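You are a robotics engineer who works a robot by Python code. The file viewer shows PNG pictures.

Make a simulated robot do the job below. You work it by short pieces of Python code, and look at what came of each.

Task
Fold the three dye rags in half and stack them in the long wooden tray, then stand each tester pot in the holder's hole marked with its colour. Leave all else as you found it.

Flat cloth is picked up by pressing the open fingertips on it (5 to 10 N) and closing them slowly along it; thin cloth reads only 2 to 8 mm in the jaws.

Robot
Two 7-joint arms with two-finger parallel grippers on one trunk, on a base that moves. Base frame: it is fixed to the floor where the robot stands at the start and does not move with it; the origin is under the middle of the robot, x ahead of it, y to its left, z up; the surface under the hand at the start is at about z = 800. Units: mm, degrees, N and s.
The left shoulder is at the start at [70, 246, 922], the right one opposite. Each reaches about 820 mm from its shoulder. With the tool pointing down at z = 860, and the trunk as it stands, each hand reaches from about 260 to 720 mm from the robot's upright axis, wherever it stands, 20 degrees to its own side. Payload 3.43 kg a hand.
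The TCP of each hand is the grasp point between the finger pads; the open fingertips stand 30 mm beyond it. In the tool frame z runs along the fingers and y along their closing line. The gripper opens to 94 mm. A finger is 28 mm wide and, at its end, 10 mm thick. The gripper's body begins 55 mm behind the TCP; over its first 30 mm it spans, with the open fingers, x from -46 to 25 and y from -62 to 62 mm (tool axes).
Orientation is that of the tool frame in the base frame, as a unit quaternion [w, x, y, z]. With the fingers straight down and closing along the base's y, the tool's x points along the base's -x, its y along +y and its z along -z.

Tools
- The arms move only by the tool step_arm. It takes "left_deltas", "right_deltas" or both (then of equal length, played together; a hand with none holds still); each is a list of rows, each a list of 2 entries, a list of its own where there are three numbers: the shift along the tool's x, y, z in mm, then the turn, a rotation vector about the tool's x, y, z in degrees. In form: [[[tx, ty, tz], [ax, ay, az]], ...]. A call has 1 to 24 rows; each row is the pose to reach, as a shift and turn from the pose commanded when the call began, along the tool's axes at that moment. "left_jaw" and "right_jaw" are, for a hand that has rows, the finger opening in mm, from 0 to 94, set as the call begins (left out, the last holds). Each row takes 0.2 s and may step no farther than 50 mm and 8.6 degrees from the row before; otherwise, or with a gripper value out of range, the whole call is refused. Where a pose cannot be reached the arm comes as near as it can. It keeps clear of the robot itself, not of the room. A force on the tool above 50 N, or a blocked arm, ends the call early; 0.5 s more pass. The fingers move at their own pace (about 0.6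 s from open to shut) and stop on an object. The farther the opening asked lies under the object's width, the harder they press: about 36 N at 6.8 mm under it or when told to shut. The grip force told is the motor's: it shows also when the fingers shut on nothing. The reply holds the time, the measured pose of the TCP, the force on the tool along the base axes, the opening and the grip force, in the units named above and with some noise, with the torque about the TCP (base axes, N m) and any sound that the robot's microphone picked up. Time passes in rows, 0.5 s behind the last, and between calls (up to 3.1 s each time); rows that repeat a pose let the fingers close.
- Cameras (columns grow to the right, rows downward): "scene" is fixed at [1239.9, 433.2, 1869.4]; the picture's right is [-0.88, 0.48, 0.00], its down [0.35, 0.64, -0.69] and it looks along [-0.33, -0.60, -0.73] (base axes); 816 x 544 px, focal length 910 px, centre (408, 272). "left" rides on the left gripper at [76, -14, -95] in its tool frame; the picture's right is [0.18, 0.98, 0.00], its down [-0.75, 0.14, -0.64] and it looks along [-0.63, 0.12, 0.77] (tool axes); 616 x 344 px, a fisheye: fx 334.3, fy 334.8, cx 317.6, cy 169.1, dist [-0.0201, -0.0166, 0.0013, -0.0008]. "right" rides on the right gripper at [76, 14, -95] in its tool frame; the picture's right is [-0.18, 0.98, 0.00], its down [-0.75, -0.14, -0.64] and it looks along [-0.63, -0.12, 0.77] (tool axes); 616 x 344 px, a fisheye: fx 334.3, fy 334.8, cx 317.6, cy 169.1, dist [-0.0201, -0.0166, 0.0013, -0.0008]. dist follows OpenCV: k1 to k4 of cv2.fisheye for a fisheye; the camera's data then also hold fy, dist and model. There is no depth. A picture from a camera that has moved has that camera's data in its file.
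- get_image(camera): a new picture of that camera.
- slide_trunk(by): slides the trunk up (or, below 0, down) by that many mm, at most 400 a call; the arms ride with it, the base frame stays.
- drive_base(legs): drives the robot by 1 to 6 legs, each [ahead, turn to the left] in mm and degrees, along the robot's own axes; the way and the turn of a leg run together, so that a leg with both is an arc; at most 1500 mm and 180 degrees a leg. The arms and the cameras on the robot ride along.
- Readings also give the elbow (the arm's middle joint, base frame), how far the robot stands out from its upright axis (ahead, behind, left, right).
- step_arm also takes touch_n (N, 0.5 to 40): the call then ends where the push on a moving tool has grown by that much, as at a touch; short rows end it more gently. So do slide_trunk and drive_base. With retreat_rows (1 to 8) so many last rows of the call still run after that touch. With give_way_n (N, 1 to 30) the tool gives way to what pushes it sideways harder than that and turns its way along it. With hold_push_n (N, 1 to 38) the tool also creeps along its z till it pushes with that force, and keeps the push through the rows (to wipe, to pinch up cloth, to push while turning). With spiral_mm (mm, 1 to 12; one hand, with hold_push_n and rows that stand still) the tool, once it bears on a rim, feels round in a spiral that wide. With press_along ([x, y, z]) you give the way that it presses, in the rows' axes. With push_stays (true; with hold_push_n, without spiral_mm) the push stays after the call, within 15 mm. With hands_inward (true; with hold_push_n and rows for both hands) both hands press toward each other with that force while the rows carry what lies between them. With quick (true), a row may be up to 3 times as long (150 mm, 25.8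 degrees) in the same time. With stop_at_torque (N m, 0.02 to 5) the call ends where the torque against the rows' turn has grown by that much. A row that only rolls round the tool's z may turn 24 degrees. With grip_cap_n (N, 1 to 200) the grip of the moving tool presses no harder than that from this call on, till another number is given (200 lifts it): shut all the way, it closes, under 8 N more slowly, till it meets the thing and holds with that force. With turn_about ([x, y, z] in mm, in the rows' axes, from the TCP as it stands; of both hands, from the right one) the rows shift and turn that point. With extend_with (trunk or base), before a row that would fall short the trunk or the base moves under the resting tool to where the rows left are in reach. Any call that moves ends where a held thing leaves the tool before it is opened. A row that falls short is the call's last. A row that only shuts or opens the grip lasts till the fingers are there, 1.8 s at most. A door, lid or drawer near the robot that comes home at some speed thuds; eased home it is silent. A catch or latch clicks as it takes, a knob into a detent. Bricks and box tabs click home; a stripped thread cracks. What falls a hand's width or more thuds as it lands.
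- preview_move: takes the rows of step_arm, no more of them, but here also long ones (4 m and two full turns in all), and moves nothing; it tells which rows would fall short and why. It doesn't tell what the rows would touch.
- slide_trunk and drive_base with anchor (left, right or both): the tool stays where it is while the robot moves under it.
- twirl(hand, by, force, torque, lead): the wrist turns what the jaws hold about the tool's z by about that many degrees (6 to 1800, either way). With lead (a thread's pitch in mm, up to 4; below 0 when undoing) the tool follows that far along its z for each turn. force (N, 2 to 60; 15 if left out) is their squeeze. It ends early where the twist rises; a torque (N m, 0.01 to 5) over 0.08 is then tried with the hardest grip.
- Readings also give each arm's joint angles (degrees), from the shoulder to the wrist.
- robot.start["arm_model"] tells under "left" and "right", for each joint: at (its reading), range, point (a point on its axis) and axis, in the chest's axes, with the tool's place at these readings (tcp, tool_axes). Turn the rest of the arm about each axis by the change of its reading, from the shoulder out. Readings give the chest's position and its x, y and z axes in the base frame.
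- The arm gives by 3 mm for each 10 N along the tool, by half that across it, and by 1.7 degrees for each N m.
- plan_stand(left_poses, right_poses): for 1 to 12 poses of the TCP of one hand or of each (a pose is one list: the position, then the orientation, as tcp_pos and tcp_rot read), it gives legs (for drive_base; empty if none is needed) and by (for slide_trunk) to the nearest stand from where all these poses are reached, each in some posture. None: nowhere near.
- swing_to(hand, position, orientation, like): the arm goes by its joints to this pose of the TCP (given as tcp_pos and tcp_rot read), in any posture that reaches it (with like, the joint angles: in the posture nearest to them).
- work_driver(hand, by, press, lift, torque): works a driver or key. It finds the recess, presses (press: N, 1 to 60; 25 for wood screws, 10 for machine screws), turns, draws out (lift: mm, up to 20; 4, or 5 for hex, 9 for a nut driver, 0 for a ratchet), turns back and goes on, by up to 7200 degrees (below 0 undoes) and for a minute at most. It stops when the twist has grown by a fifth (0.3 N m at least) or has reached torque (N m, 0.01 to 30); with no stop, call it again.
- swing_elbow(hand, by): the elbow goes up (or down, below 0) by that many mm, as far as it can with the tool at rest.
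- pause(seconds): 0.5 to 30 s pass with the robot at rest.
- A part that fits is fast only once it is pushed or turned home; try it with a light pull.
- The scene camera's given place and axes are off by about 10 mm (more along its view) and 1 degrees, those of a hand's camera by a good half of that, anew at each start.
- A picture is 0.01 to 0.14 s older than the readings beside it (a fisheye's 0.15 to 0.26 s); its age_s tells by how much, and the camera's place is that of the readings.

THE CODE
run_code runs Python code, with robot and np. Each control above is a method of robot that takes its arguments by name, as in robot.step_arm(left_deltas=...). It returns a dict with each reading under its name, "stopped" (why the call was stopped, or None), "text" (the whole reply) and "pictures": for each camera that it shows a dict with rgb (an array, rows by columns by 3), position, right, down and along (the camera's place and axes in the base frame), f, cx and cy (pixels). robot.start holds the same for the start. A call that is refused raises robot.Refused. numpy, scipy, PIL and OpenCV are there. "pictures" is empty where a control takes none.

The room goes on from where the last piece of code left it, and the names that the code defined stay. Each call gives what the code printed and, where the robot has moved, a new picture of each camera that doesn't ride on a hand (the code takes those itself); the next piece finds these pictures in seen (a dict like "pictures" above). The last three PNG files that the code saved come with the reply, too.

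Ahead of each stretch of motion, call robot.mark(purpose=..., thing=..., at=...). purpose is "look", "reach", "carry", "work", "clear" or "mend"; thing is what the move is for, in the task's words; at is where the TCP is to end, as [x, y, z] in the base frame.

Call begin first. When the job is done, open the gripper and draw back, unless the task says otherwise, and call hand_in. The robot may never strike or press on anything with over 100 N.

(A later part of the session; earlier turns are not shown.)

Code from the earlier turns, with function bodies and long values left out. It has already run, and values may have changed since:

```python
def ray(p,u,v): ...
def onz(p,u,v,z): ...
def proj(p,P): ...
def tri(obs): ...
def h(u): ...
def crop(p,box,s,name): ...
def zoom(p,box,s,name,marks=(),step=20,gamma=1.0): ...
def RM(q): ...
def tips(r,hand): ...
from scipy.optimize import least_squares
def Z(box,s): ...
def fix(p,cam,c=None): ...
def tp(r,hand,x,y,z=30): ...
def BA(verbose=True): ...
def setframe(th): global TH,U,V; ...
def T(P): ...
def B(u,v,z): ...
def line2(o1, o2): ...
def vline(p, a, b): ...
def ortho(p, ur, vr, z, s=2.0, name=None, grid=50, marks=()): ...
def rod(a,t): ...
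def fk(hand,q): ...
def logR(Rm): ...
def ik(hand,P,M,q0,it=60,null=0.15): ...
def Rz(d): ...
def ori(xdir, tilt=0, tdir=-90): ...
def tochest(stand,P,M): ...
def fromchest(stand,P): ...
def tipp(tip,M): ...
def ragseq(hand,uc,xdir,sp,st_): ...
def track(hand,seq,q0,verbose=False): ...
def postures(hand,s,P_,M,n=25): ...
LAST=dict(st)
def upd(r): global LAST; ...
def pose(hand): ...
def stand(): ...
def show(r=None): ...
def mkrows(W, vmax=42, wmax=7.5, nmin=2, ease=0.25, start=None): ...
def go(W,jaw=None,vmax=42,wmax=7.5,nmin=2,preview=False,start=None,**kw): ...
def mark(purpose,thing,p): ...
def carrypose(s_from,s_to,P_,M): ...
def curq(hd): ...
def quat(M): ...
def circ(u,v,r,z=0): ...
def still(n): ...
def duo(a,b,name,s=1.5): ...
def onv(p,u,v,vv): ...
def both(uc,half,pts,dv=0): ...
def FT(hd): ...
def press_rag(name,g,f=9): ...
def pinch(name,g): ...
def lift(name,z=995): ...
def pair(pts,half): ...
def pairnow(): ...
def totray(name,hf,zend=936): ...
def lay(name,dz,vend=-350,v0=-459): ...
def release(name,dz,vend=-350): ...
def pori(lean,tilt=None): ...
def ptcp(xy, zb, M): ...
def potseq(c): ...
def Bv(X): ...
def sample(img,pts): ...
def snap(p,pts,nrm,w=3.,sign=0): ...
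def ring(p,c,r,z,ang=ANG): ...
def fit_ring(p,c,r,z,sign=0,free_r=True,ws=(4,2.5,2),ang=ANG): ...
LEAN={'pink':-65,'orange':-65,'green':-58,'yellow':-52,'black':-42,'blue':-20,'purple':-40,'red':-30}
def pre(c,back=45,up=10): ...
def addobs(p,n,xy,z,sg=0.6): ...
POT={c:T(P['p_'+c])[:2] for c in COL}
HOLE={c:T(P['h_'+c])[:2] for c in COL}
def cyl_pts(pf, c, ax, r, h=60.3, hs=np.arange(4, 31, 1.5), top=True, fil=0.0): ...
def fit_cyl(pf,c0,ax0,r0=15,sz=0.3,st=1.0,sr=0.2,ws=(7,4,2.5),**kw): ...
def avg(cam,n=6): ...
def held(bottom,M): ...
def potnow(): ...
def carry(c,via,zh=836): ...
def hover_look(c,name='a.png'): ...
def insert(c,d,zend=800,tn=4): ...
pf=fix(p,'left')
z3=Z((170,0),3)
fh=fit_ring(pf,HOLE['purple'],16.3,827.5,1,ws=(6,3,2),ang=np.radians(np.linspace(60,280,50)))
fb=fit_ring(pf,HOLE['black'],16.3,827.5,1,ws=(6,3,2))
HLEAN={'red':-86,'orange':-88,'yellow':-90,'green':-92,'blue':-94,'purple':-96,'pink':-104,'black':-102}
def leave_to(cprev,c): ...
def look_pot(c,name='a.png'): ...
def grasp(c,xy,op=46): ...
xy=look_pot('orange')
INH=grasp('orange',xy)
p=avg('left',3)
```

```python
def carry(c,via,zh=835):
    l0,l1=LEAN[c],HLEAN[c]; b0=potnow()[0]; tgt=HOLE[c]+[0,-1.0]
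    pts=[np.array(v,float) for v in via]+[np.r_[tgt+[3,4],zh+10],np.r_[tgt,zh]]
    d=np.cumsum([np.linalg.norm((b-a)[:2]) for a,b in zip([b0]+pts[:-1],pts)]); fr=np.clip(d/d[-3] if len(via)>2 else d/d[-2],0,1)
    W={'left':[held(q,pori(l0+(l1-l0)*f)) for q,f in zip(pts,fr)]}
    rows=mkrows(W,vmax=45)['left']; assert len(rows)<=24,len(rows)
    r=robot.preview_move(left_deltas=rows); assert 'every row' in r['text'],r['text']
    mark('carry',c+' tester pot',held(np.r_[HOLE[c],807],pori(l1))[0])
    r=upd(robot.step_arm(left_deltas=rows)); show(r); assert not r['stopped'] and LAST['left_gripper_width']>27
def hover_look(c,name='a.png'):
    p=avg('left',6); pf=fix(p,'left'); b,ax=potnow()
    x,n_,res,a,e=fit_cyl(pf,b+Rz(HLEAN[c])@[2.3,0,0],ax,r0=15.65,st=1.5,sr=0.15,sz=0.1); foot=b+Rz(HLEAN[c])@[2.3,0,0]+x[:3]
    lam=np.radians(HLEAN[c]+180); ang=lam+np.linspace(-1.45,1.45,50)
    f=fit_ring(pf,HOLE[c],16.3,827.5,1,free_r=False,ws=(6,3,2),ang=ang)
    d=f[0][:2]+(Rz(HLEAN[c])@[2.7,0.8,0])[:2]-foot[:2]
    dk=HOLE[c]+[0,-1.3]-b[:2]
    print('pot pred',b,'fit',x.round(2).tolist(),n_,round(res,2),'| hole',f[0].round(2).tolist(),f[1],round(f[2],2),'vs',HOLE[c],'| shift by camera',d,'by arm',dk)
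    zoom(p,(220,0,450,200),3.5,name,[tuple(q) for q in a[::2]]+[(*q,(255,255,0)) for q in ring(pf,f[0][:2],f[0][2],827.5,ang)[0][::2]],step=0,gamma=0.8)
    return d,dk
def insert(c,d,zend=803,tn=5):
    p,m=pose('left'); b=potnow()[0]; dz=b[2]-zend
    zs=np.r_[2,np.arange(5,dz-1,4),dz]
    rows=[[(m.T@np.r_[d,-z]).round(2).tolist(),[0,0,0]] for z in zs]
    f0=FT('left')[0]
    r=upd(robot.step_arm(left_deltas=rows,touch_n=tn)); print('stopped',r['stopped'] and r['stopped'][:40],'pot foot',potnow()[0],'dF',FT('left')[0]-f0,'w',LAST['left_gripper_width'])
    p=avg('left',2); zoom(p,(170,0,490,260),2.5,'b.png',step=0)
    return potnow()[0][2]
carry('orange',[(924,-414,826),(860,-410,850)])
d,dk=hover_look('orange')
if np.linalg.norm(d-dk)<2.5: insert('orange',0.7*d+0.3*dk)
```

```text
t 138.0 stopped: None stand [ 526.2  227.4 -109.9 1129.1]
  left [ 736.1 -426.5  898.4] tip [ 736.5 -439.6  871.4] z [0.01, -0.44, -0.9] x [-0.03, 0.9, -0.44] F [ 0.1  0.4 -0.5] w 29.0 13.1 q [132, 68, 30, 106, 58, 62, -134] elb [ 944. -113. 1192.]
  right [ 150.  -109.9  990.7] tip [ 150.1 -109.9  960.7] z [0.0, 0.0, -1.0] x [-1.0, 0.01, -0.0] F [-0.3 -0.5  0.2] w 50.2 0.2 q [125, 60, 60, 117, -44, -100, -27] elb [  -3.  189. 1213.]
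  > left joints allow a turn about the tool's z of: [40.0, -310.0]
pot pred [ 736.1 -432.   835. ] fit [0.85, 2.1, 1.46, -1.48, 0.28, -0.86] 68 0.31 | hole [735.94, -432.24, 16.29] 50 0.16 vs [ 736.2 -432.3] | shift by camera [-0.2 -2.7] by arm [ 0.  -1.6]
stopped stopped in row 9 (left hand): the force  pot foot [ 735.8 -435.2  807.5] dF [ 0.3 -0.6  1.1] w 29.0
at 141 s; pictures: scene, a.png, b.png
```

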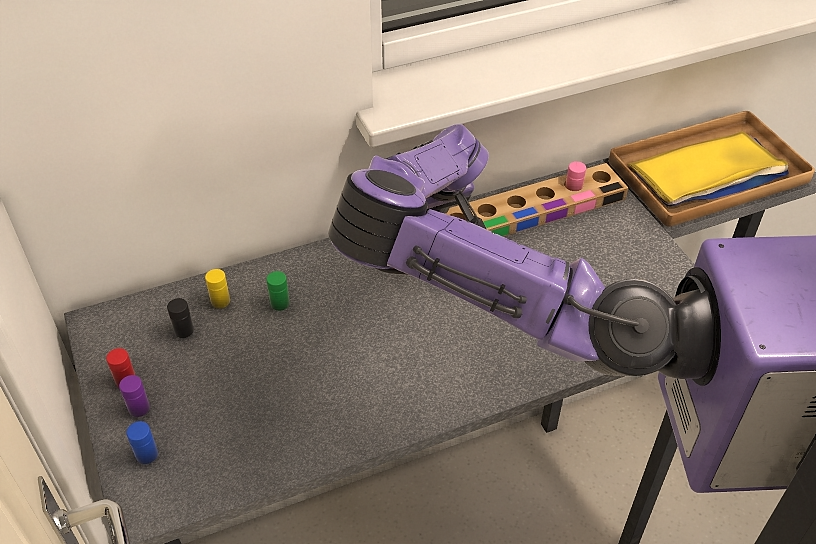

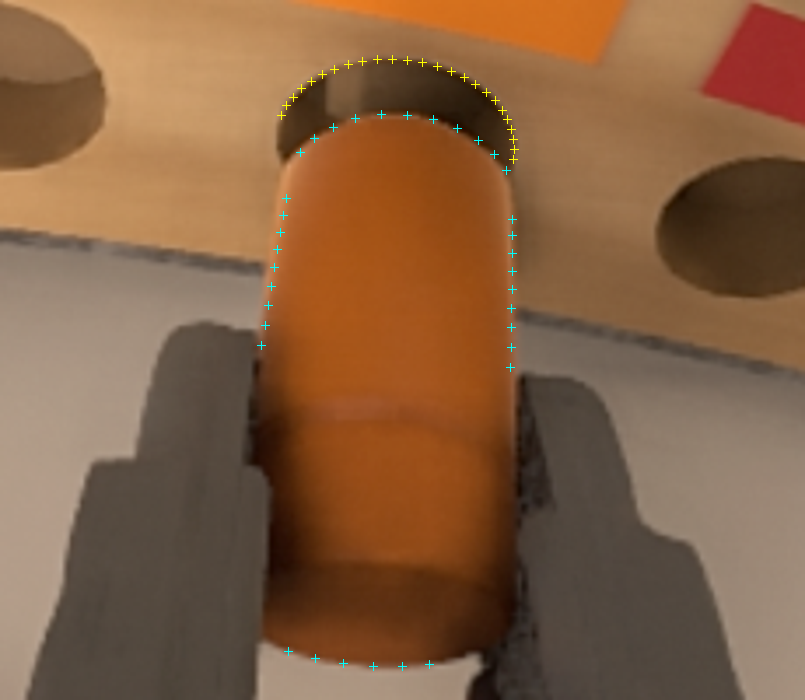

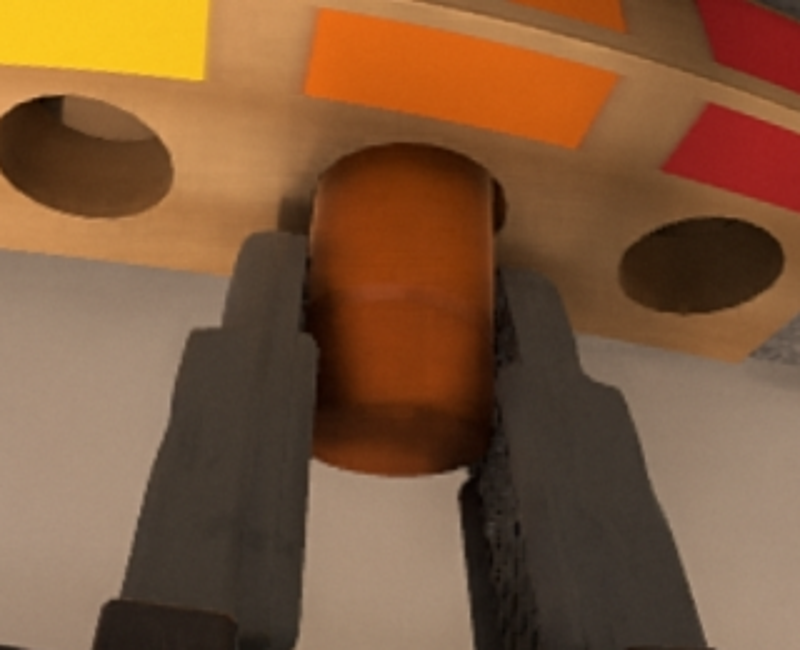

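```python
def fit_foot(pf,c0,ax0,r0=15.65,ws=(7,4,2.5)):
    x=np.zeros(4)
    mk=lambda y:cyl_pts(pf,c0+np.r_[y[:2],0],ax0+np.r_[np.radians(y[2:4]),0],r0)
    for w in ws:
        a,n=mk(x); e,ok,gm=snap(pf,a,n,w)
        f=lambda y:np.r_[((mk(y)[0]-e)*n).sum(1)[ok],y[2:4]/3]
        s=least_squares(f,x,loss='cauchy',f_scale=0.5); x=s.x
    return x,ok.sum(),np.median(abs(s.fun)),mk(x)[0]
def hover_look(c,name='a.png'):
    p=avg('left',6); pf=fix(p,'left'); b,ax=potnow(); Rl=Rz(HLEAN[c])[:2,:2]
    c0=b+Rz(HLEAN[c])@[2.3,0,0]; x,n_,res,a=fit_foot(pf,c0,ax); foot=c0[:2]+x[:2]
    lam=np.radians(HLEAN[c]+180); ang=lam+np.linspace(-1.45,1.45,50)
    f=fit_ring(pf,HOLE[c],16.3,827.5,1,free_r=False,ws=(6,3,2),ang=ang)
    dc=Rl.T@(f[0][:2]-foot)+[3.0,0.8]; dh=Rl.T@(f[0][:2]-b[:2])+[1.5,1.0]; dk=Rl.T@(HOLE[c]+[0.55,-1.9]-b[:2])
    d=np.median([dc,dh,dk],0); d[0]=0.5*d[0]+0.5*np.clip(dc[0],d[0]-2,d[0]+2)
    print('pot pred',b,'fit',x.round(2).tolist(),n_,round(res,2),'| hole',f[0].round(2).tolist(),f[1],round(f[2],2),'vs',HOLE[c],'| shifts (ahead, right)',dc,dh,dk,'->',d)
    zoom(p,(220,0,450,200),3.5,name,[tuple(q) for q in a[::2]]+[(*q,(255,255,0)) for q in ring(pf,f[0][:2],f[0][2],827.5,ang)[0][::2]],step=0,gamma=0.8)
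    assert np.ptp([dc,dh,dk],axis=0).max()<4 and np.linalg.norm(d)<6
    return Rl@d
def do_pot(cprev,c,via,op=46):
    global INH
    leave_to(cprev,c)
    xy=look_pot(c,'c.png')
    INH=grasp(c,xy,op)
    carry(c,via)
    d=hover_look(c)
    return insert(c,d)
do_pot('orange','green',[(1001,-382,826),(900,-375,855),(720,-385,858)])
```

```text
t 143.7 stopped: None stand [ 525.9  227.5 -109.9 1128.7]
  left [ 991.7 -365.1  913.5] tip [ 998.7 -376.2  886.5] z [0.23, -0.37, -0.9] x [-0.47, 0.77, -0.43] F [-0.4 -0.3  0.6] w 39.0 0.1 q [139, 114, 49, 104, 25, 97, -162] elb [1008.   33. 1042.]
  right [ 149.7 -109.8  990.6] tip [ 149.8 -109.8  960.6] z [0.0, -0.0, -1.0] x [-1.0, 0.01, -0.0] F [-0.7  0.1  0.1] w 50.2 0.1 q [125, 60, 60, 117, -44, -100, -27] elb [  -3.  189. 1212.]
  > left joints allow a turn about the tool's z of: [10.0, -360.0]
green ring [2.4 0.6] r 15.1 n 59 res 0.21 cyl [3.9, 0.2, 0.0, -2.0, 0.0, -0.8] 78 0.21
t 145.3 stopped: None stand [ 526.   227.5 -109.9 1128.7]
  left [1004.8 -381.4  863.9] tip [1011.6 -392.6  837. ] z [0.23, -0.38, -0.9] x [-0.48, 0.76, -0.44] F [-0.7 -0.7  0.7] w 46.1 0.1 q [143, 113, 38, 97, 28, 86, -158] elb [1005.   23. 1038.]
  right [ 149.8 -109.7  990.6] tip [ 149.9 -109.7  960.6] z [0.0, 0.0, -1.0] x [-1.0, 0.01, -0.0] F [-0.5 -0.1  0.2] w 50.2 0.1 q [125, 60, 60, 117, -44, -100, -27] elb [  -3.  189. 1212.]
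  > left joints allow a turn about the tool's z of: [20.0, -350.0]
grip 29.0 13.5 [-0.6 -0.5  1. ]
t 149.9 stopped: None stand [ 526.2  227.4 -109.9 1129.1]
  left [ 624.4 -427.9  898.4] tip [ 624.1 -441.   871.4] z [-0.01, -0.44, -0.9] x [0.03, 0.9, -0.44] F [-0.   0.2 -0.6] w 29.0 13.6 q [122, 50, 40, 102, 62, 60, -124] elb [ 870. -164. 1215.]
  right [ 150.  -109.8  990.7] tip [ 150.1 -109.8  960.7] z [0.0, 0.0, -1.0] x [-1.0, 0.01, -0.0] F [-0.1  0.1  0. ] w 50.2 0.0 q [125, 60, 60, 117, -44, -100, -27] elb [  -3.  189. 1213.]
  > left joints allow a turn about the tool's z of: [50.0, -310.0]
pot pred [ 624.7 -434.2  835.4] fit [-0.21, -0.02, 0.71, 2.94] 61 0.41 | hole [623.81, -432.87, 16.29] 50 0.14 vs [ 624.2 -432.6] | shifts (ahead, right) [-0.7  0.1] [0.2 0.1] [0.2 0. ] -> [-0.3  0.1]
stopped stopped in row 9 (left hand): the force  pot foot [ 623.9 -435.1  808.2] dF [-0.5 -0.2  1. ] w 29.0
at 152 s; pictures: scene, c.png, a.png, b.png
```

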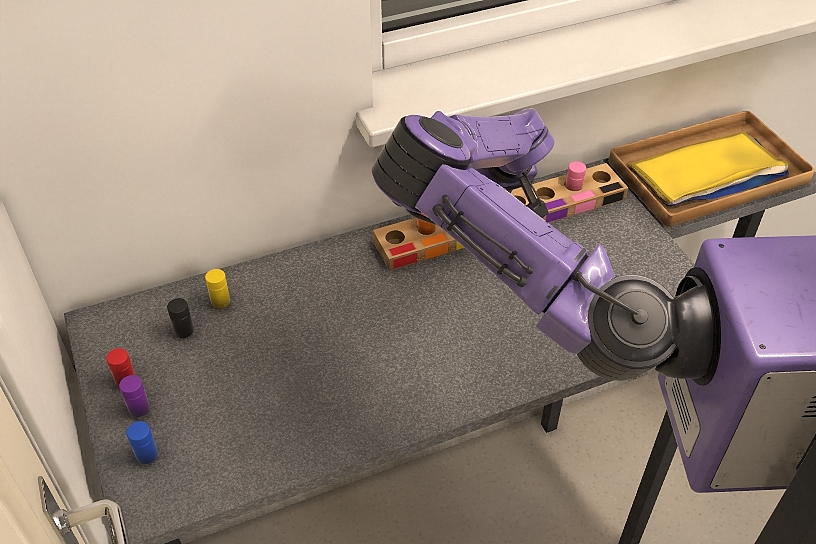

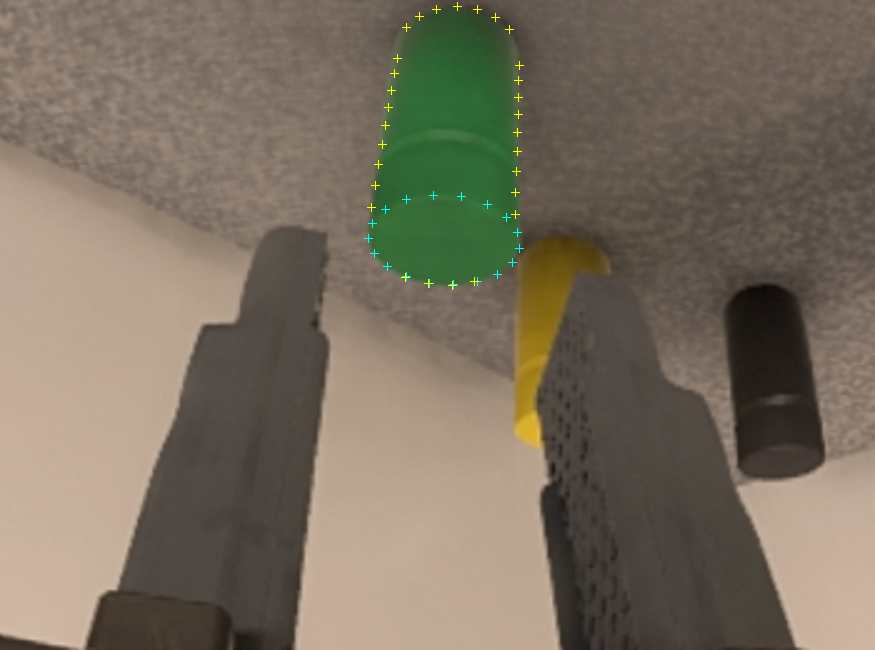

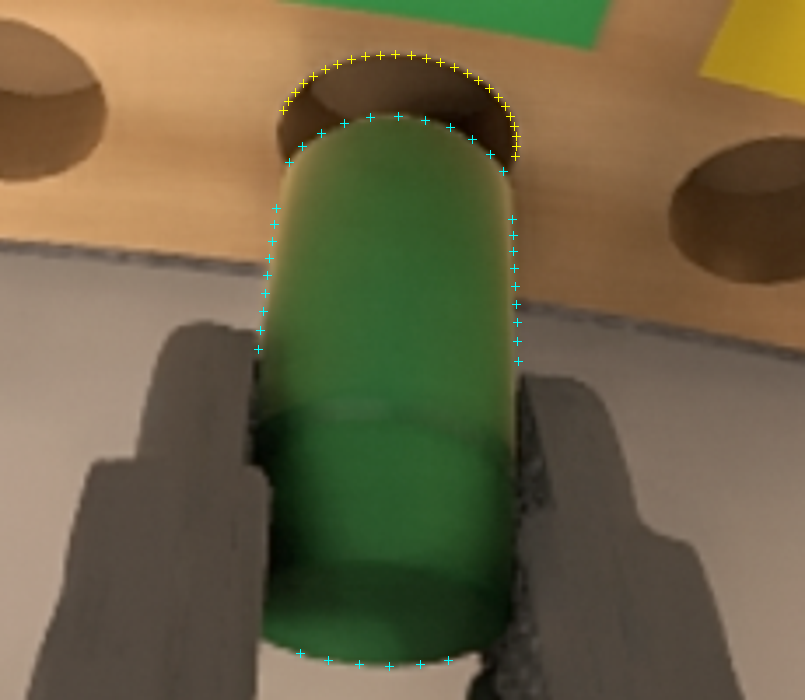

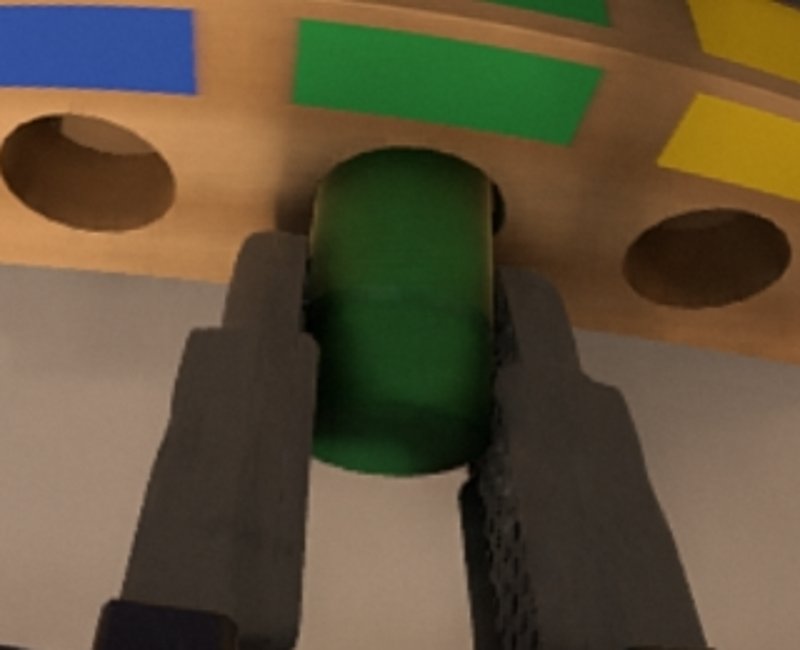

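```python
LEAN.update(yellow=-46,black=-35)
do_pot('green','yellow',[(1084,-420,826),(960,-378,855),(712,-378,857)])
```

```text
t 156.3 stopped: None stand [ 526.1  227.5 -109.9 1129.2]
  left [1072.  -408.7  913.8] tip [1081.  -418.1  886.8] z [0.3, -0.31, -0.9] x [-0.62, 0.65, -0.44] F [-0.6 -0.2  0.3] w 39.0 0.1 q [149, 104, 37, 81, 32, 90, -158] elb [1004.  -13. 1074.]
  right [ 149.9 -109.7  990.7] tip [ 150.  -109.8  960.7] z [0.0, -0.0, -1.0] x [-1.0, 0.01, -0.0] F [-0.5 -0.3  0.3] w 50.2 0.1 q [125, 60, 60, 117, -44, -100, -27] elb [  -3.  189. 1213.]
  > left joints allow a turn about the tool's z of: [20.0, -340.0]
yellow ring [2.6 0. ] r 15.1 n 65 res 0.23 cyl [7.3, -3.8, -4.4, -0.0, 0.0, 0.5] 86 0.16
Traceback (most recent call last):
  File "code55", line 3, in <module>
    do_pot('green','yellow',[(1084,-420,826),(960,-378,855),(712,-378,857)])
    ~~~~~~^^^^^^^^^^^^^^^^^^^^^^^^^^^^^^^^^^^^^^^^^^^^^^^^^^^^^^^^^^^^^^^^^^
  File "code54", line 24, in do_pot
    xy=look_pot(c,'c.png')
  File "code52", line 20, in look_pot
    assert np.linalg.norm(est-POT[c])<5 and np.linalg.norm(f[0][:2]-POT[c]-x[:2])<3.5
           ^^^^^^^^^^^^^^^^^^^^^^^^^^^^^^^^^^^^^^^^^^^^^^^^^^^^^^^^^^^^^^^^^^^^^^^^^^
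AssertionError
at 156 s; pictures: scene, c.png
```

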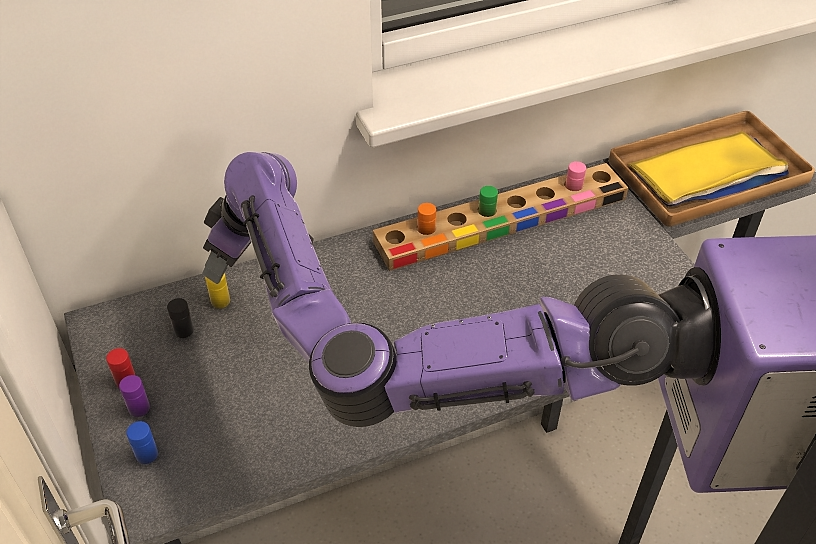

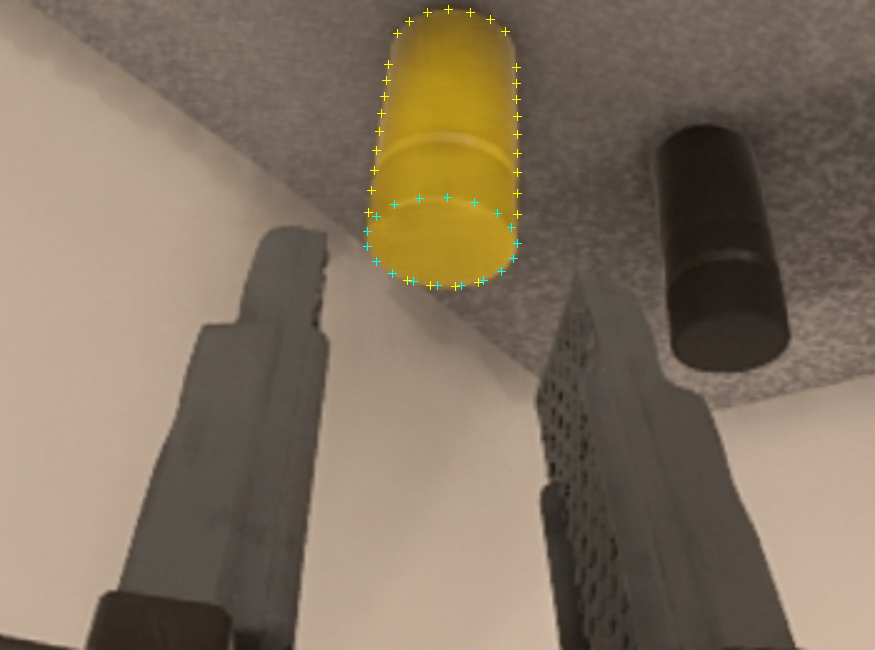

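```python
def look_pot(c,name='c.png'):
    p=avg('left',6); pf=fix(p,'left'); f=fit_ring(pf,POT[c]+[2.3,0],15,860.2,0,ws=(5,3,2),free_r=False)
    x,n_,res,a=fit_foot(pf,np.r_[POT[c]+[2.5,0],800],np.array([0,0,1.]),r0=15.4)
    print(c,'ring',(f[0][:2]-POT[c]).round(1),'r %.1f n %d res %.2f'%(f[0][2],f[1],f[2]),'foot',(x+[2.5,0,0,0]).round(1).tolist(),n_,round(res,2))
    zoom(p,(150,0,500,260),2.5,name,[tuple(q) for q in ring(pf,f[0][:2],f[0][2],860.2)[0][::4]]+[(*q,(255,255,0)) for q in a[::3]],step=0,gamma=0.8)
    est=f[0][:2]+(Rz(LEAN[c])@[0.6,0.3,0])[:2]
    assert np.linalg.norm(est-POT[c]-[2.5,0])<3
    return est
xy=look_pot('yellow')
INH=grasp('yellow',xy)
carry('yellow',[(1084,-420,826),(960,-378,855),(712,-378,857)])
insert('yellow',hover_look('yellow'))
```

```text
yellow ring [2.5 0.1] r 15.1 n 65 res 0.27 foot [4.6, -1.8, -2.8, 2.7] 70 0.16
t 158.0 stopped: None stand [ 526.1  227.4 -109.9 1128.5]
  left [1089.5 -423.6  863.7] tip [1098.6 -433.1  836.7] z [0.3, -0.31, -0.9] x [-0.63, 0.64, -0.44] F [-0.7 -0.5  0.7] w 46.1 0.1 q [148, 94, 21, 72, 50, 71, -148] elb [1000.  -37. 1105.]
  right [ 149.8 -109.8  990.7] tip [ 149.9 -109.8  960.7] z [0.0, 0.0, -1.0] x [-1.0, 0.01, -0.0] F [-0.5 -0.1  0. ] w 50.2 0.1 q [125, 60, 60, 117, -44, -100, -27] elb [  -3.  189. 1212.]
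  > left joints allow a turn about the tool's z of: [20.0, -330.0]
grip 29.0 13.5 [-0.5 -0.7  1. ]
t 163.0 stopped: None stand [ 526.   227.5 -109.9 1129.5]
  left [ 679.8 -425.9  896.3] tip [ 679.8 -439.   869.3] z [-0.0, -0.44, -0.9] x [0.01, 0.9, -0.44] F [ 0.  -0.1 -0.1] w 29.0 13.6 q [124, 60, 38, 105, 58, 62, -129] elb [ 914. -140. 1199.]
  right [ 149.8 -109.7  990.7] tip [ 149.9 -109.8  960.7] z [0.0, -0.0, -1.0] x [-1.0, 0.01, -0.0] F [-0.3 -0.6 -0.1] w 50.2 0.1 q [125, 60, 60, 117, -44, -100, -27] elb [  -3.  189. 1213.]
  > left joints allow a turn about the tool's z of: [50.0, -310.0]
pot pred [ 679.4 -431.5  832.5] fit [0.96, 0.88, 0.58, 1.47] 70 0.29 | hole [680.08, -432.89, 16.3] 50 0.24 vs [ 680.2 -432.5] | shifts (ahead, right) [3.  0.5] [2.9 1.7] [2.9 1.3] -> [2.9 1.3]
stopped stopped in row 8 (left hand): the force  pot foot [ 680.8 -435.   807.8] dF [-0.5  0.2  0.8] w 29.0
at 165 s; pictures: scene, c.png, a.png, b.png
```

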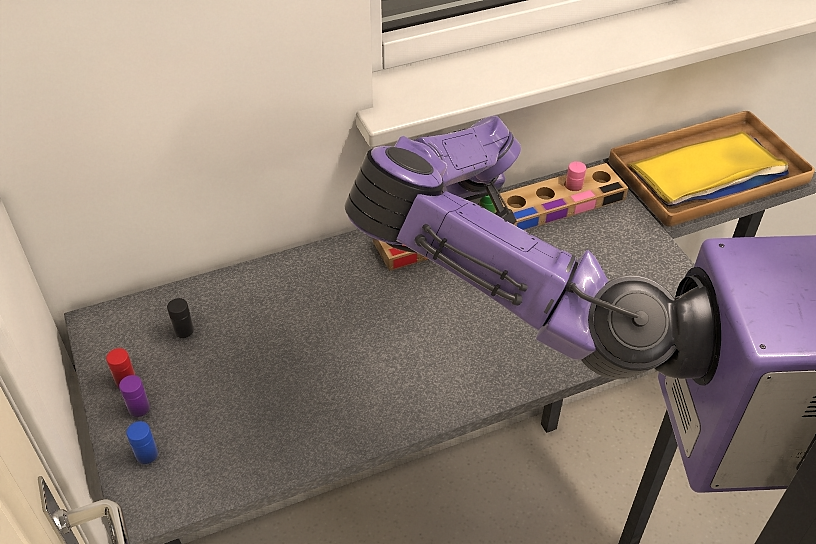

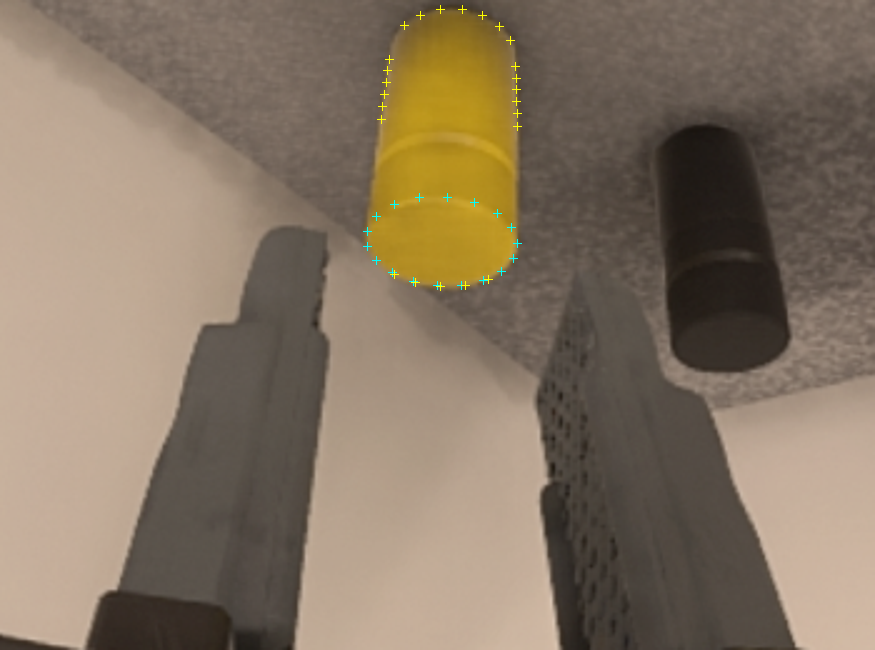

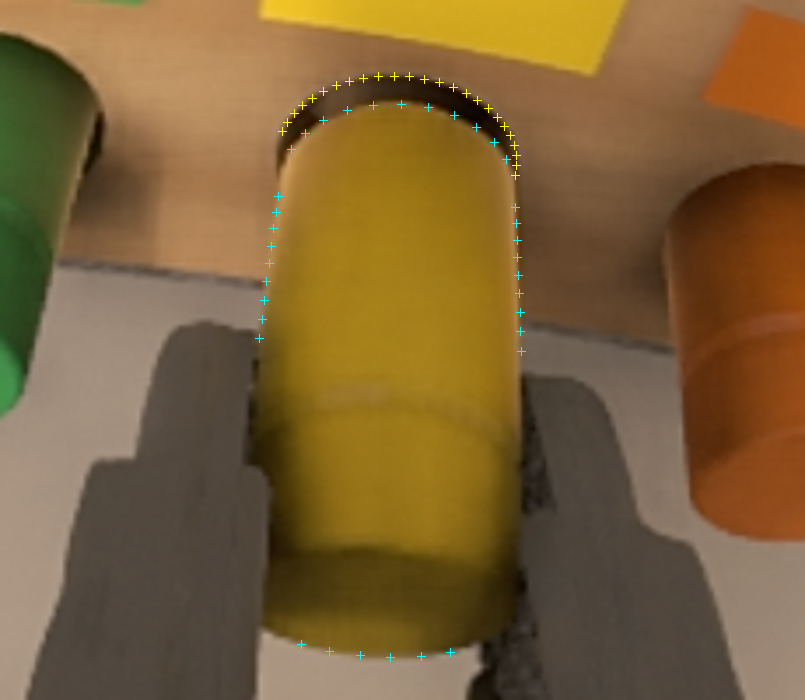

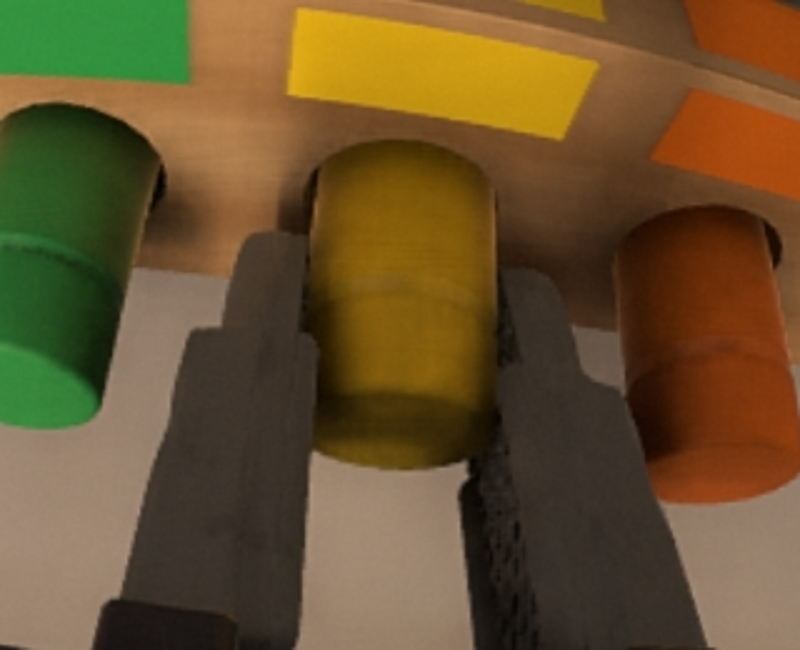

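```python
def do_pot(cprev,c,via,op=46):
    global INH
    leave_to(cprev,c)
    xy=look_pot(c)
    INH=grasp(c,xy,op)
    carry(c,via)
    return insert(c,hover_look(c))
do_pot('yellow','blue',[(1246,-190,826),(1100,-225,853),(600,-378,858)])
```

```text
t 169.8 stopped: None stand [ 526.   227.5 -109.9 1129.4]
  left [1228.9 -183.8  915.8] tip [1241.4 -188.3  888.9] z [0.41, -0.15, -0.9] x [-0.85, 0.3, -0.44] F [-0.5 -0.9  1.1] w 39.0 0.1 q [111, 132, 79, 91, 28, 94, -157] elb [1008.  148. 1063.]
  right [ 149.8 -109.6  990.7] tip [ 149.9 -109.6  960.7] z [0.0, 0.0, -1.0] x [-1.0, 0.01, -0.0] F [-0.7 -0.7  0.1] w 50.2 0.0 q [125, 60, 60, 117, -44, -100, -27] elb [  -3.  189. 1213.]
  > left joints allow a turn about the tool's z of: [30.0, -360.0]
blue ring [2.  1.6] r 15.0 n 57 res 0.21 foot [4.9, 1.2, -4.3, 0.6] 58 0.27
t 171.3 stopped: None stand [ 526.1  227.4 -109.9 1129.9]
  left [1249.6 -190.   863.9] tip [1262.  -194.6  837. ] z [0.41, -0.15, -0.9] x [-0.84, 0.31, -0.44] F [-0.5 -0.8  1.2] w 46.1 0.0 q [118, 130, 70, 83, 28, 86, -157] elb [1007.  131. 1043.]
  right [ 149.9 -109.7  990.7] tip [ 150.  -109.8  960.7] z [0.0, -0.0, -1.0] x [-1.0, 0.01, -0.0] F [-0.7 -0.2  0.2] w 50.2 0.1 q [125, 60, 60, 117, -44, -100, -27] elb [  -3.  189. 1213.]
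  > left joints allow a turn about the tool's z of: [30.0, -360.0]
grip 29.1 13.5 [-0.7 -0.7  1.7]
t 177.3 stopped: None stand [ 526.1  227.5 -109.9 1128.8]
  left [ 568.7 -426.2  899.1] tip [ 567.7 -439.4  872.2] z [-0.03, -0.44, -0.9] x [0.06, 0.9, -0.44] F [ 0.1  0.3 -0.4] w 29.0 13.7 q [100, 51, 68, 98, 48, 76, -130] elb [ 858. -183. 1154.]
  right [ 149.9 -109.7  990.7] tip [ 150.  -109.8  960.7] z [0.0, -0.0, -1.0] x [-1.0, 0.01, -0.0] F [-0.6 -0.5  0.1] w 50.2 0.0 q [125, 60, 60, 117, -44, -100, -27] elb [  -3.  189. 1212.]
  > left joints allow a turn about the tool's z of: [50.0, -340.0]
pot pred [ 568.3 -433.3  835.9] fit [-0.05, 0.47, 0.49, 2.94] 64 0.34 | hole [568.39, -434.0, 16.3] 50 0.13 vs [ 568.2 -432.7] | shifts (ahead, right) [1.8 1. ] [2.2 1.2] [1.3 0.5] -> [1.8 1. ]
stopped stopped in row 9 (left hand): the force  pot foot [ 568.8 -435.6  808.1] dF [-0.  -0.5  1. ] w 29.0
at 180 s; pictures: scene, c.png, a.png, b.png
```

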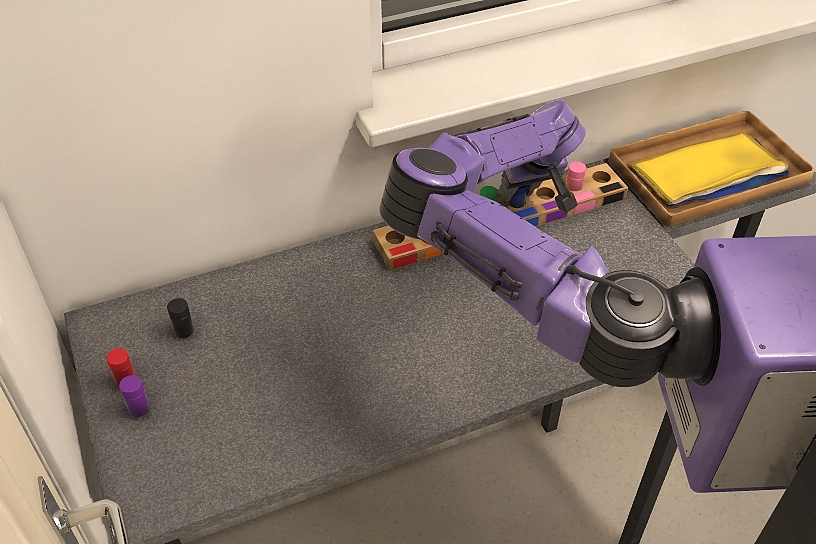

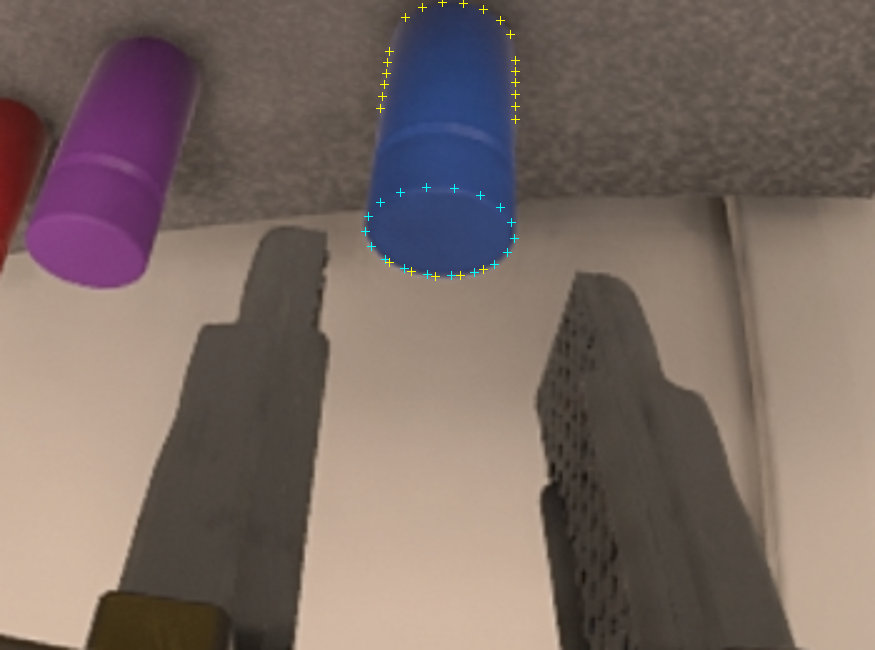

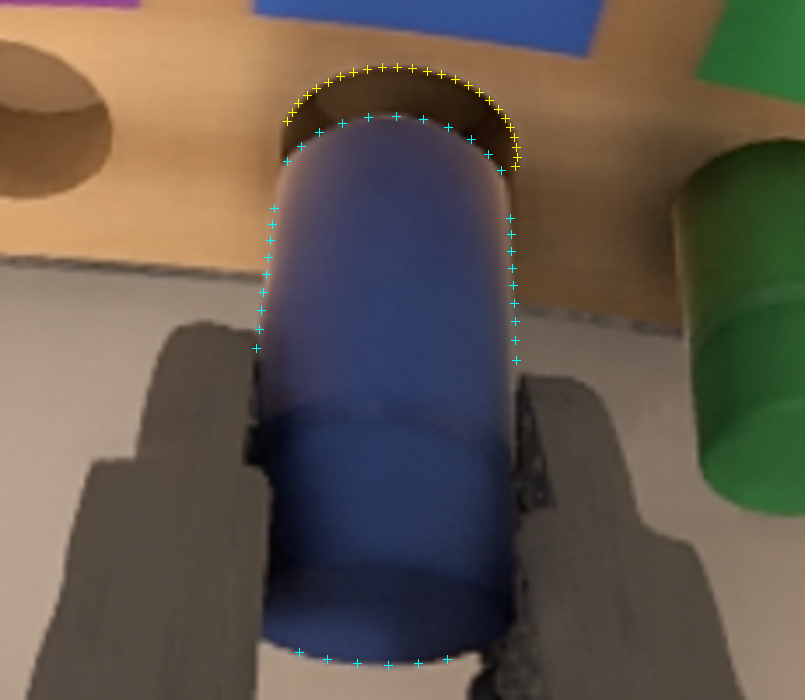

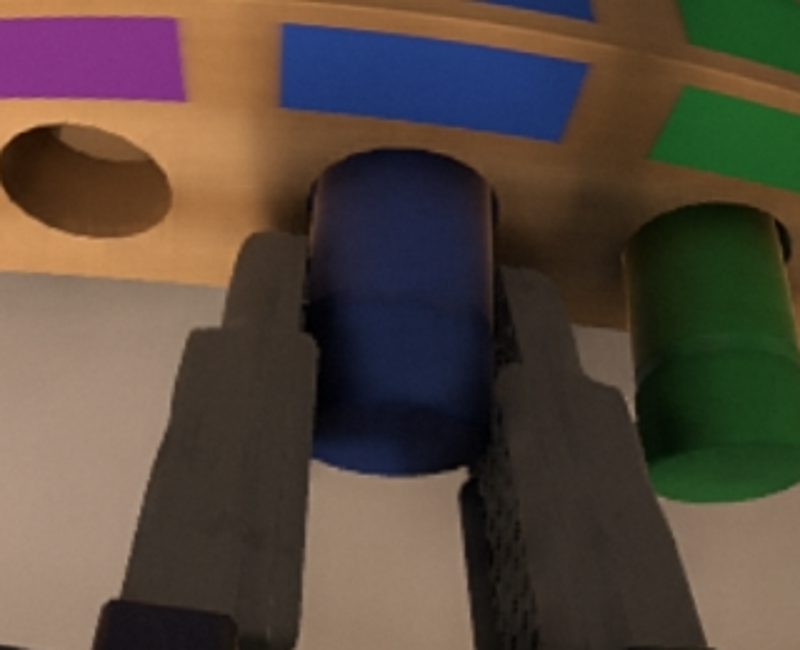

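```python
LEAN['purple']=-37
leave_to('blue','purple')
xy=look_pot('purple')
M=pori(LEAN['purple']); pg=ptcp(xy,800,M)
go({'left':[(pg-22*M[:,2]+[0,0,2],M),(pg,M)]},vmax=18,preview=True)
print('red in hand axes',Rz(LEAN['purple'])[:2,:2].T@(POT['red']-POT['purple']))
```

```text
t 184.7 stopped: None stand [ 526.   227.5 -109.9 1129.3]
  left [1228.2 -260.   916.9] tip [1238.9 -267.9  890. ] z [0.36, -0.26, -0.9] x [-0.71, 0.54, -0.44] F [-1.1 -0.6  0.6] w 39.0 0.1 q [116, 121, 75, 80, 36, 86, -171] elb [1018.   93. 1068.]
  right [ 149.8 -109.7  990.6] tip [ 149.9 -109.7  960.6] z [0.0, 0.0, -1.0] x [-1.0, 0.01, -0.0] F [-0.3 -0.4  0. ] w 50.2 0.0 q [125, 60, 60, 117, -44, -100, -27] elb [  -3.  189. 1213.]
  > left joints allow a turn about the tool's z of: [0.0, -360.0]
purple ring [2.  0.7] r 15.1 n 69 res 0.14 foot [3.6, -0.1, -2.4, 1.5] 51 0.14
6 rows: every row is in reach
red in hand axes [ 39.4 -38.9]
at 185 s; pictures: scene, c.png
```

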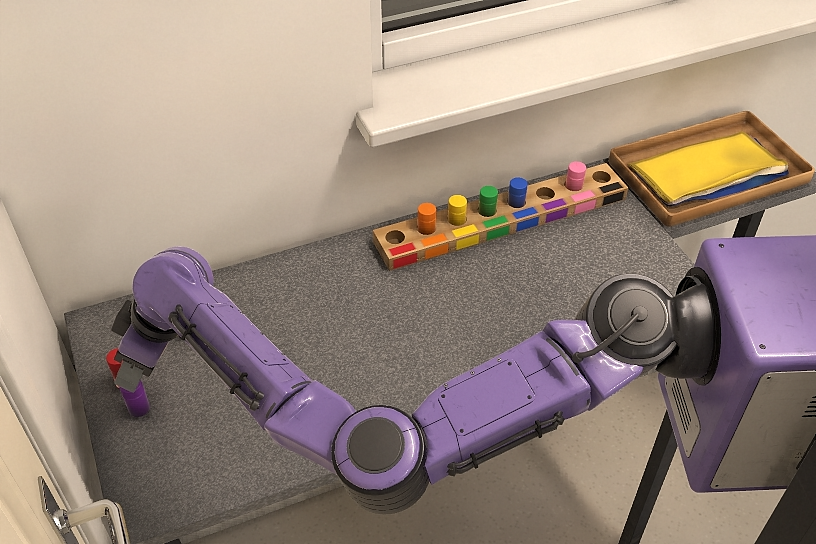

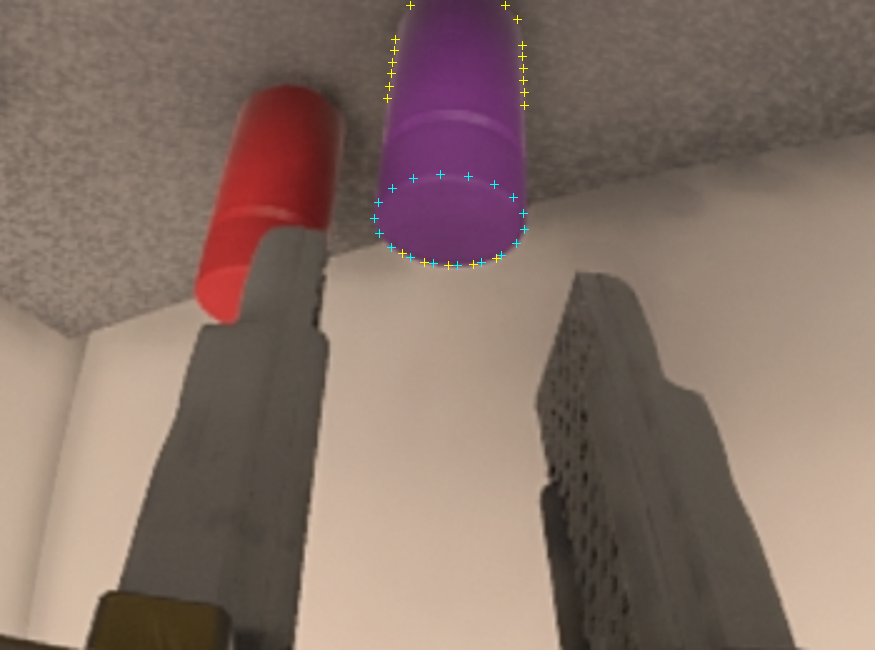

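```python
LEAN['purple']=-35
INH=grasp('purple',xy,42)
carry('purple',[(1240,-267,826),(1100,-275,853),(540,-378,858)])
insert('purple',hover_look('purple'))
```

```text
t 186.5 stopped: None stand [ 526.1  227.5 -109.9 1129.3]
  left [1245.5 -269.8  863.5] tip [1256.2 -277.4  836.5] z [0.36, -0.25, -0.9] x [-0.73, 0.52, -0.44] F [-0.5 -0.7  1.1] w 41.9 0.1 q [122, 118, 64, 71, 40, 77, -167] elb [1016.   72. 1058.]
  right [ 149.8 -109.6  990.7] tip [ 149.9 -109.6  960.7] z [0.0, 0.0, -1.0] x [-1.0, 0.01, -0.0] F [-0.2 -0.1  0.1] w 50.2 0.1 q [125, 60, 60, 117, -44, -100, -27] elb [  -3.  189. 1213.]
  > left joints allow a turn about the tool's z of: [10.0, -360.0]
grip 29.0 13.4 [-0.6 -0.5  1.3]
t 192.7 stopped: None stand [ 525.9  227.5 -109.9 1129.9]
  left [ 512.1 -427.1  899.9] tip [ 510.7 -440.3  873. ] z [-0.05, -0.44, -0.9] x [0.09, 0.89, -0.44] F [-0.4  0.6 -0.4] w 29.0 13.4 q [99, 41, 68, 92, 49, 76, -129] elb [ 812. -201. 1158.]
  right [ 149.8 -109.7  990.6] tip [ 149.9 -109.7  960.6] z [0.0, 0.0, -1.0] x [-1.0, 0.01, -0.0] F [-0.2 -0.  -0.2] w 50.2 0.1 q [125, 60, 60, 117, -44, -100, -27] elb [  -3.  189. 1213.]
  > left joints allow a turn about the tool's z of: [50.0, -350.0]
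pot pred [ 511.9 -433.7  836.9] fit [-0.07, 0.41, 0.86, 2.74] 61 0.29 | hole [512.43, -433.44, 16.02] 50 0.11 vs [ 512.1 -432.8] | shifts (ahead, right) [0.8 1.4] [1.2 1.5] [0.9 0.9] -> [0.9 1.4]
stopped stopped in row 9 (left hand): the force  pot foot [ 513.4 -435.7  808.2] dF [-0.3 -0.6  0.8] w 29.0
at 195 s; pictures: scene, a.png, b.png
```

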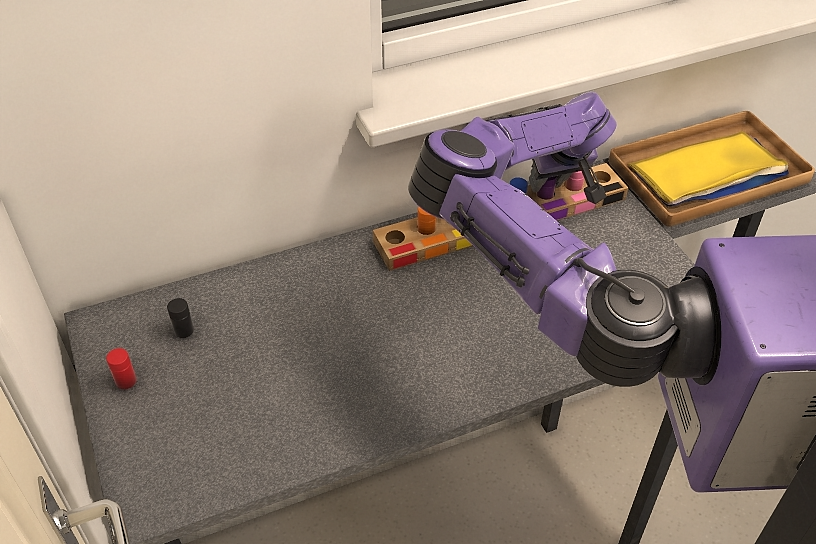

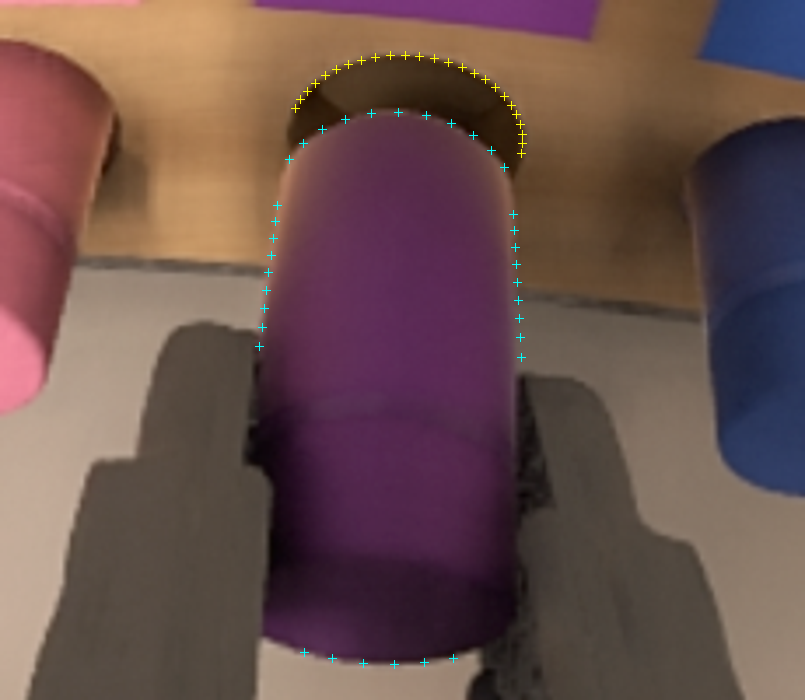

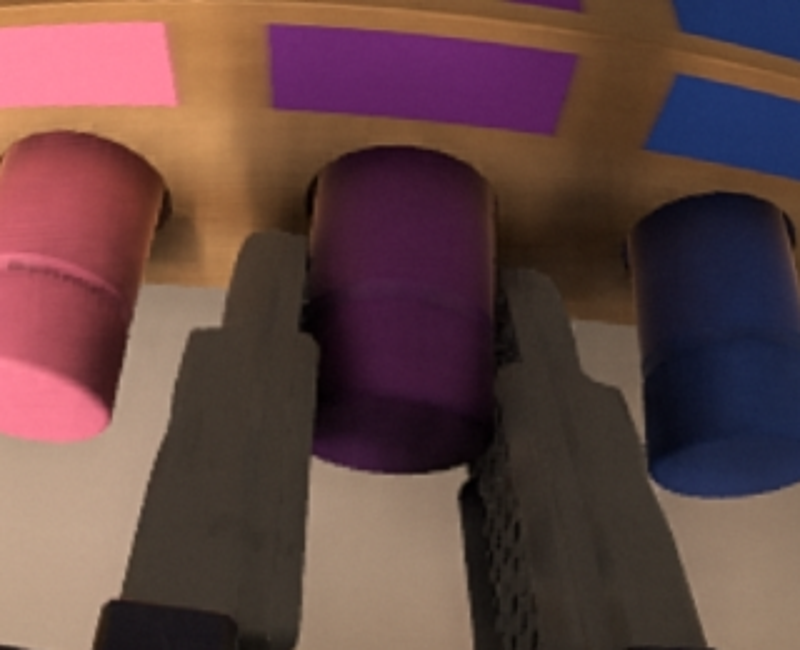

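```python
LEAN['red']=-28
do_pot('purple','red',[(1248,-323,826),(1130,-322,856),(830,-398,855)])
```

```text
t 200.1 stopped: None stand [ 526.1  227.4 -109.9 1130. ]
  left [1233.5 -317.1  914.4] tip [1245.2 -323.3  887.5] z [0.39, -0.21, -0.9] x [-0.79, 0.42, -0.44] F [-1.1 -0.9  1.1] w 38.9 0.0 q [122, 108, 65, 66, 37, 85, -160] elb [1017.   27. 1086.]
  right [ 149.8 -109.7  990.7] tip [ 149.9 -109.7  960.7] z [0.0, 0.0, -1.0] x [-1.0, 0.01, -0.0] F [ 0.  -0.1  0.2] w 50.2 0.0 q [125, 60, 60, 117, -44, -100, -27] elb [  -3.  189. 1213.]
  > left joints allow a turn about the tool's z of: [10.0, -350.0]
red ring [1.8 0.7] r 15.0 n 67 res 0.15 foot [10.5, -1.6, -10.6, 3.2] 51 0.17
t 201.9 stopped: None stand [ 526.1  227.5 -109.9 1130. ]
  left [1253.2 -324.7  863.4] tip [1264.8 -330.8  836.4] z [0.39, -0.2, -0.9] x [-0.79, 0.42, -0.44] F [-0.8 -0.9  1.3] w 45.9 0.0 q [127, 102, 47, 54, 50, 71, -157] elb [1011.   -0. 1089.]
  right [ 149.8 -109.7  990.7] tip [ 149.9 -109.7  960.7] z [0.0, 0.0, -1.0] x [-1.0, 0.01, -0.0] F [-0.2 -0.   0.5] w 50.2 0.0 q [125, 60, 60, 117, -44, -100, -27] elb [  -3.  189. 1213.]
  > left joints allow a turn about the tool's z of: [10.0, -340.0]
grip 29.0 14.0 [-0.9 -0.3  1.8]
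t 206.6 stopped: None stand [ 526.3  227.6 -109.9 1130. ]
  left [ 791.7 -427.1  898.1] tip [ 792.6 -440.3  871.2] z [0.03, -0.44, -0.9] x [-0.07, 0.9, -0.44] F [-0.5  0.3 -0.3] w 29.0 14.1 q [114, 82, 55, 105, 49, 71, -146] elb [ 980.  -78. 1139.]
  right [ 150.1 -109.7  990.8] tip [ 150.2 -109.8  960.8] z [0.0, -0.0, -1.0] x [-1.0, 0.01, -0.0] F [-0.1 -0.3 -0.1] w 50.2 0.1 q [125, 60, 60, 117, -44, -100, -27] elb [  -3.  189. 1213.]
  > left joints allow a turn about the tool's z of: [20.0, -320.0]
pot pred [ 792.1 -433.6  835.2] fit [0.33, 0.46, -1.64, 4.19] 59 0.37 | hole [791.9, -431.15, 16.29] 50 0.13 vs [ 792.2 -432.2] | shifts (ahead, right) [-1.4  0.4] [-1.   0.9] [0.5 0.5] -> [-1.2  0.5]
stopped stopped in row 9 (left hand): the force  pot foot [ 792.4 -433.3  808.3] dF [ 0.4 -0.5  1.4] w 29.0
at 209 s; pictures: scene, c.png, a.png, b.png
```

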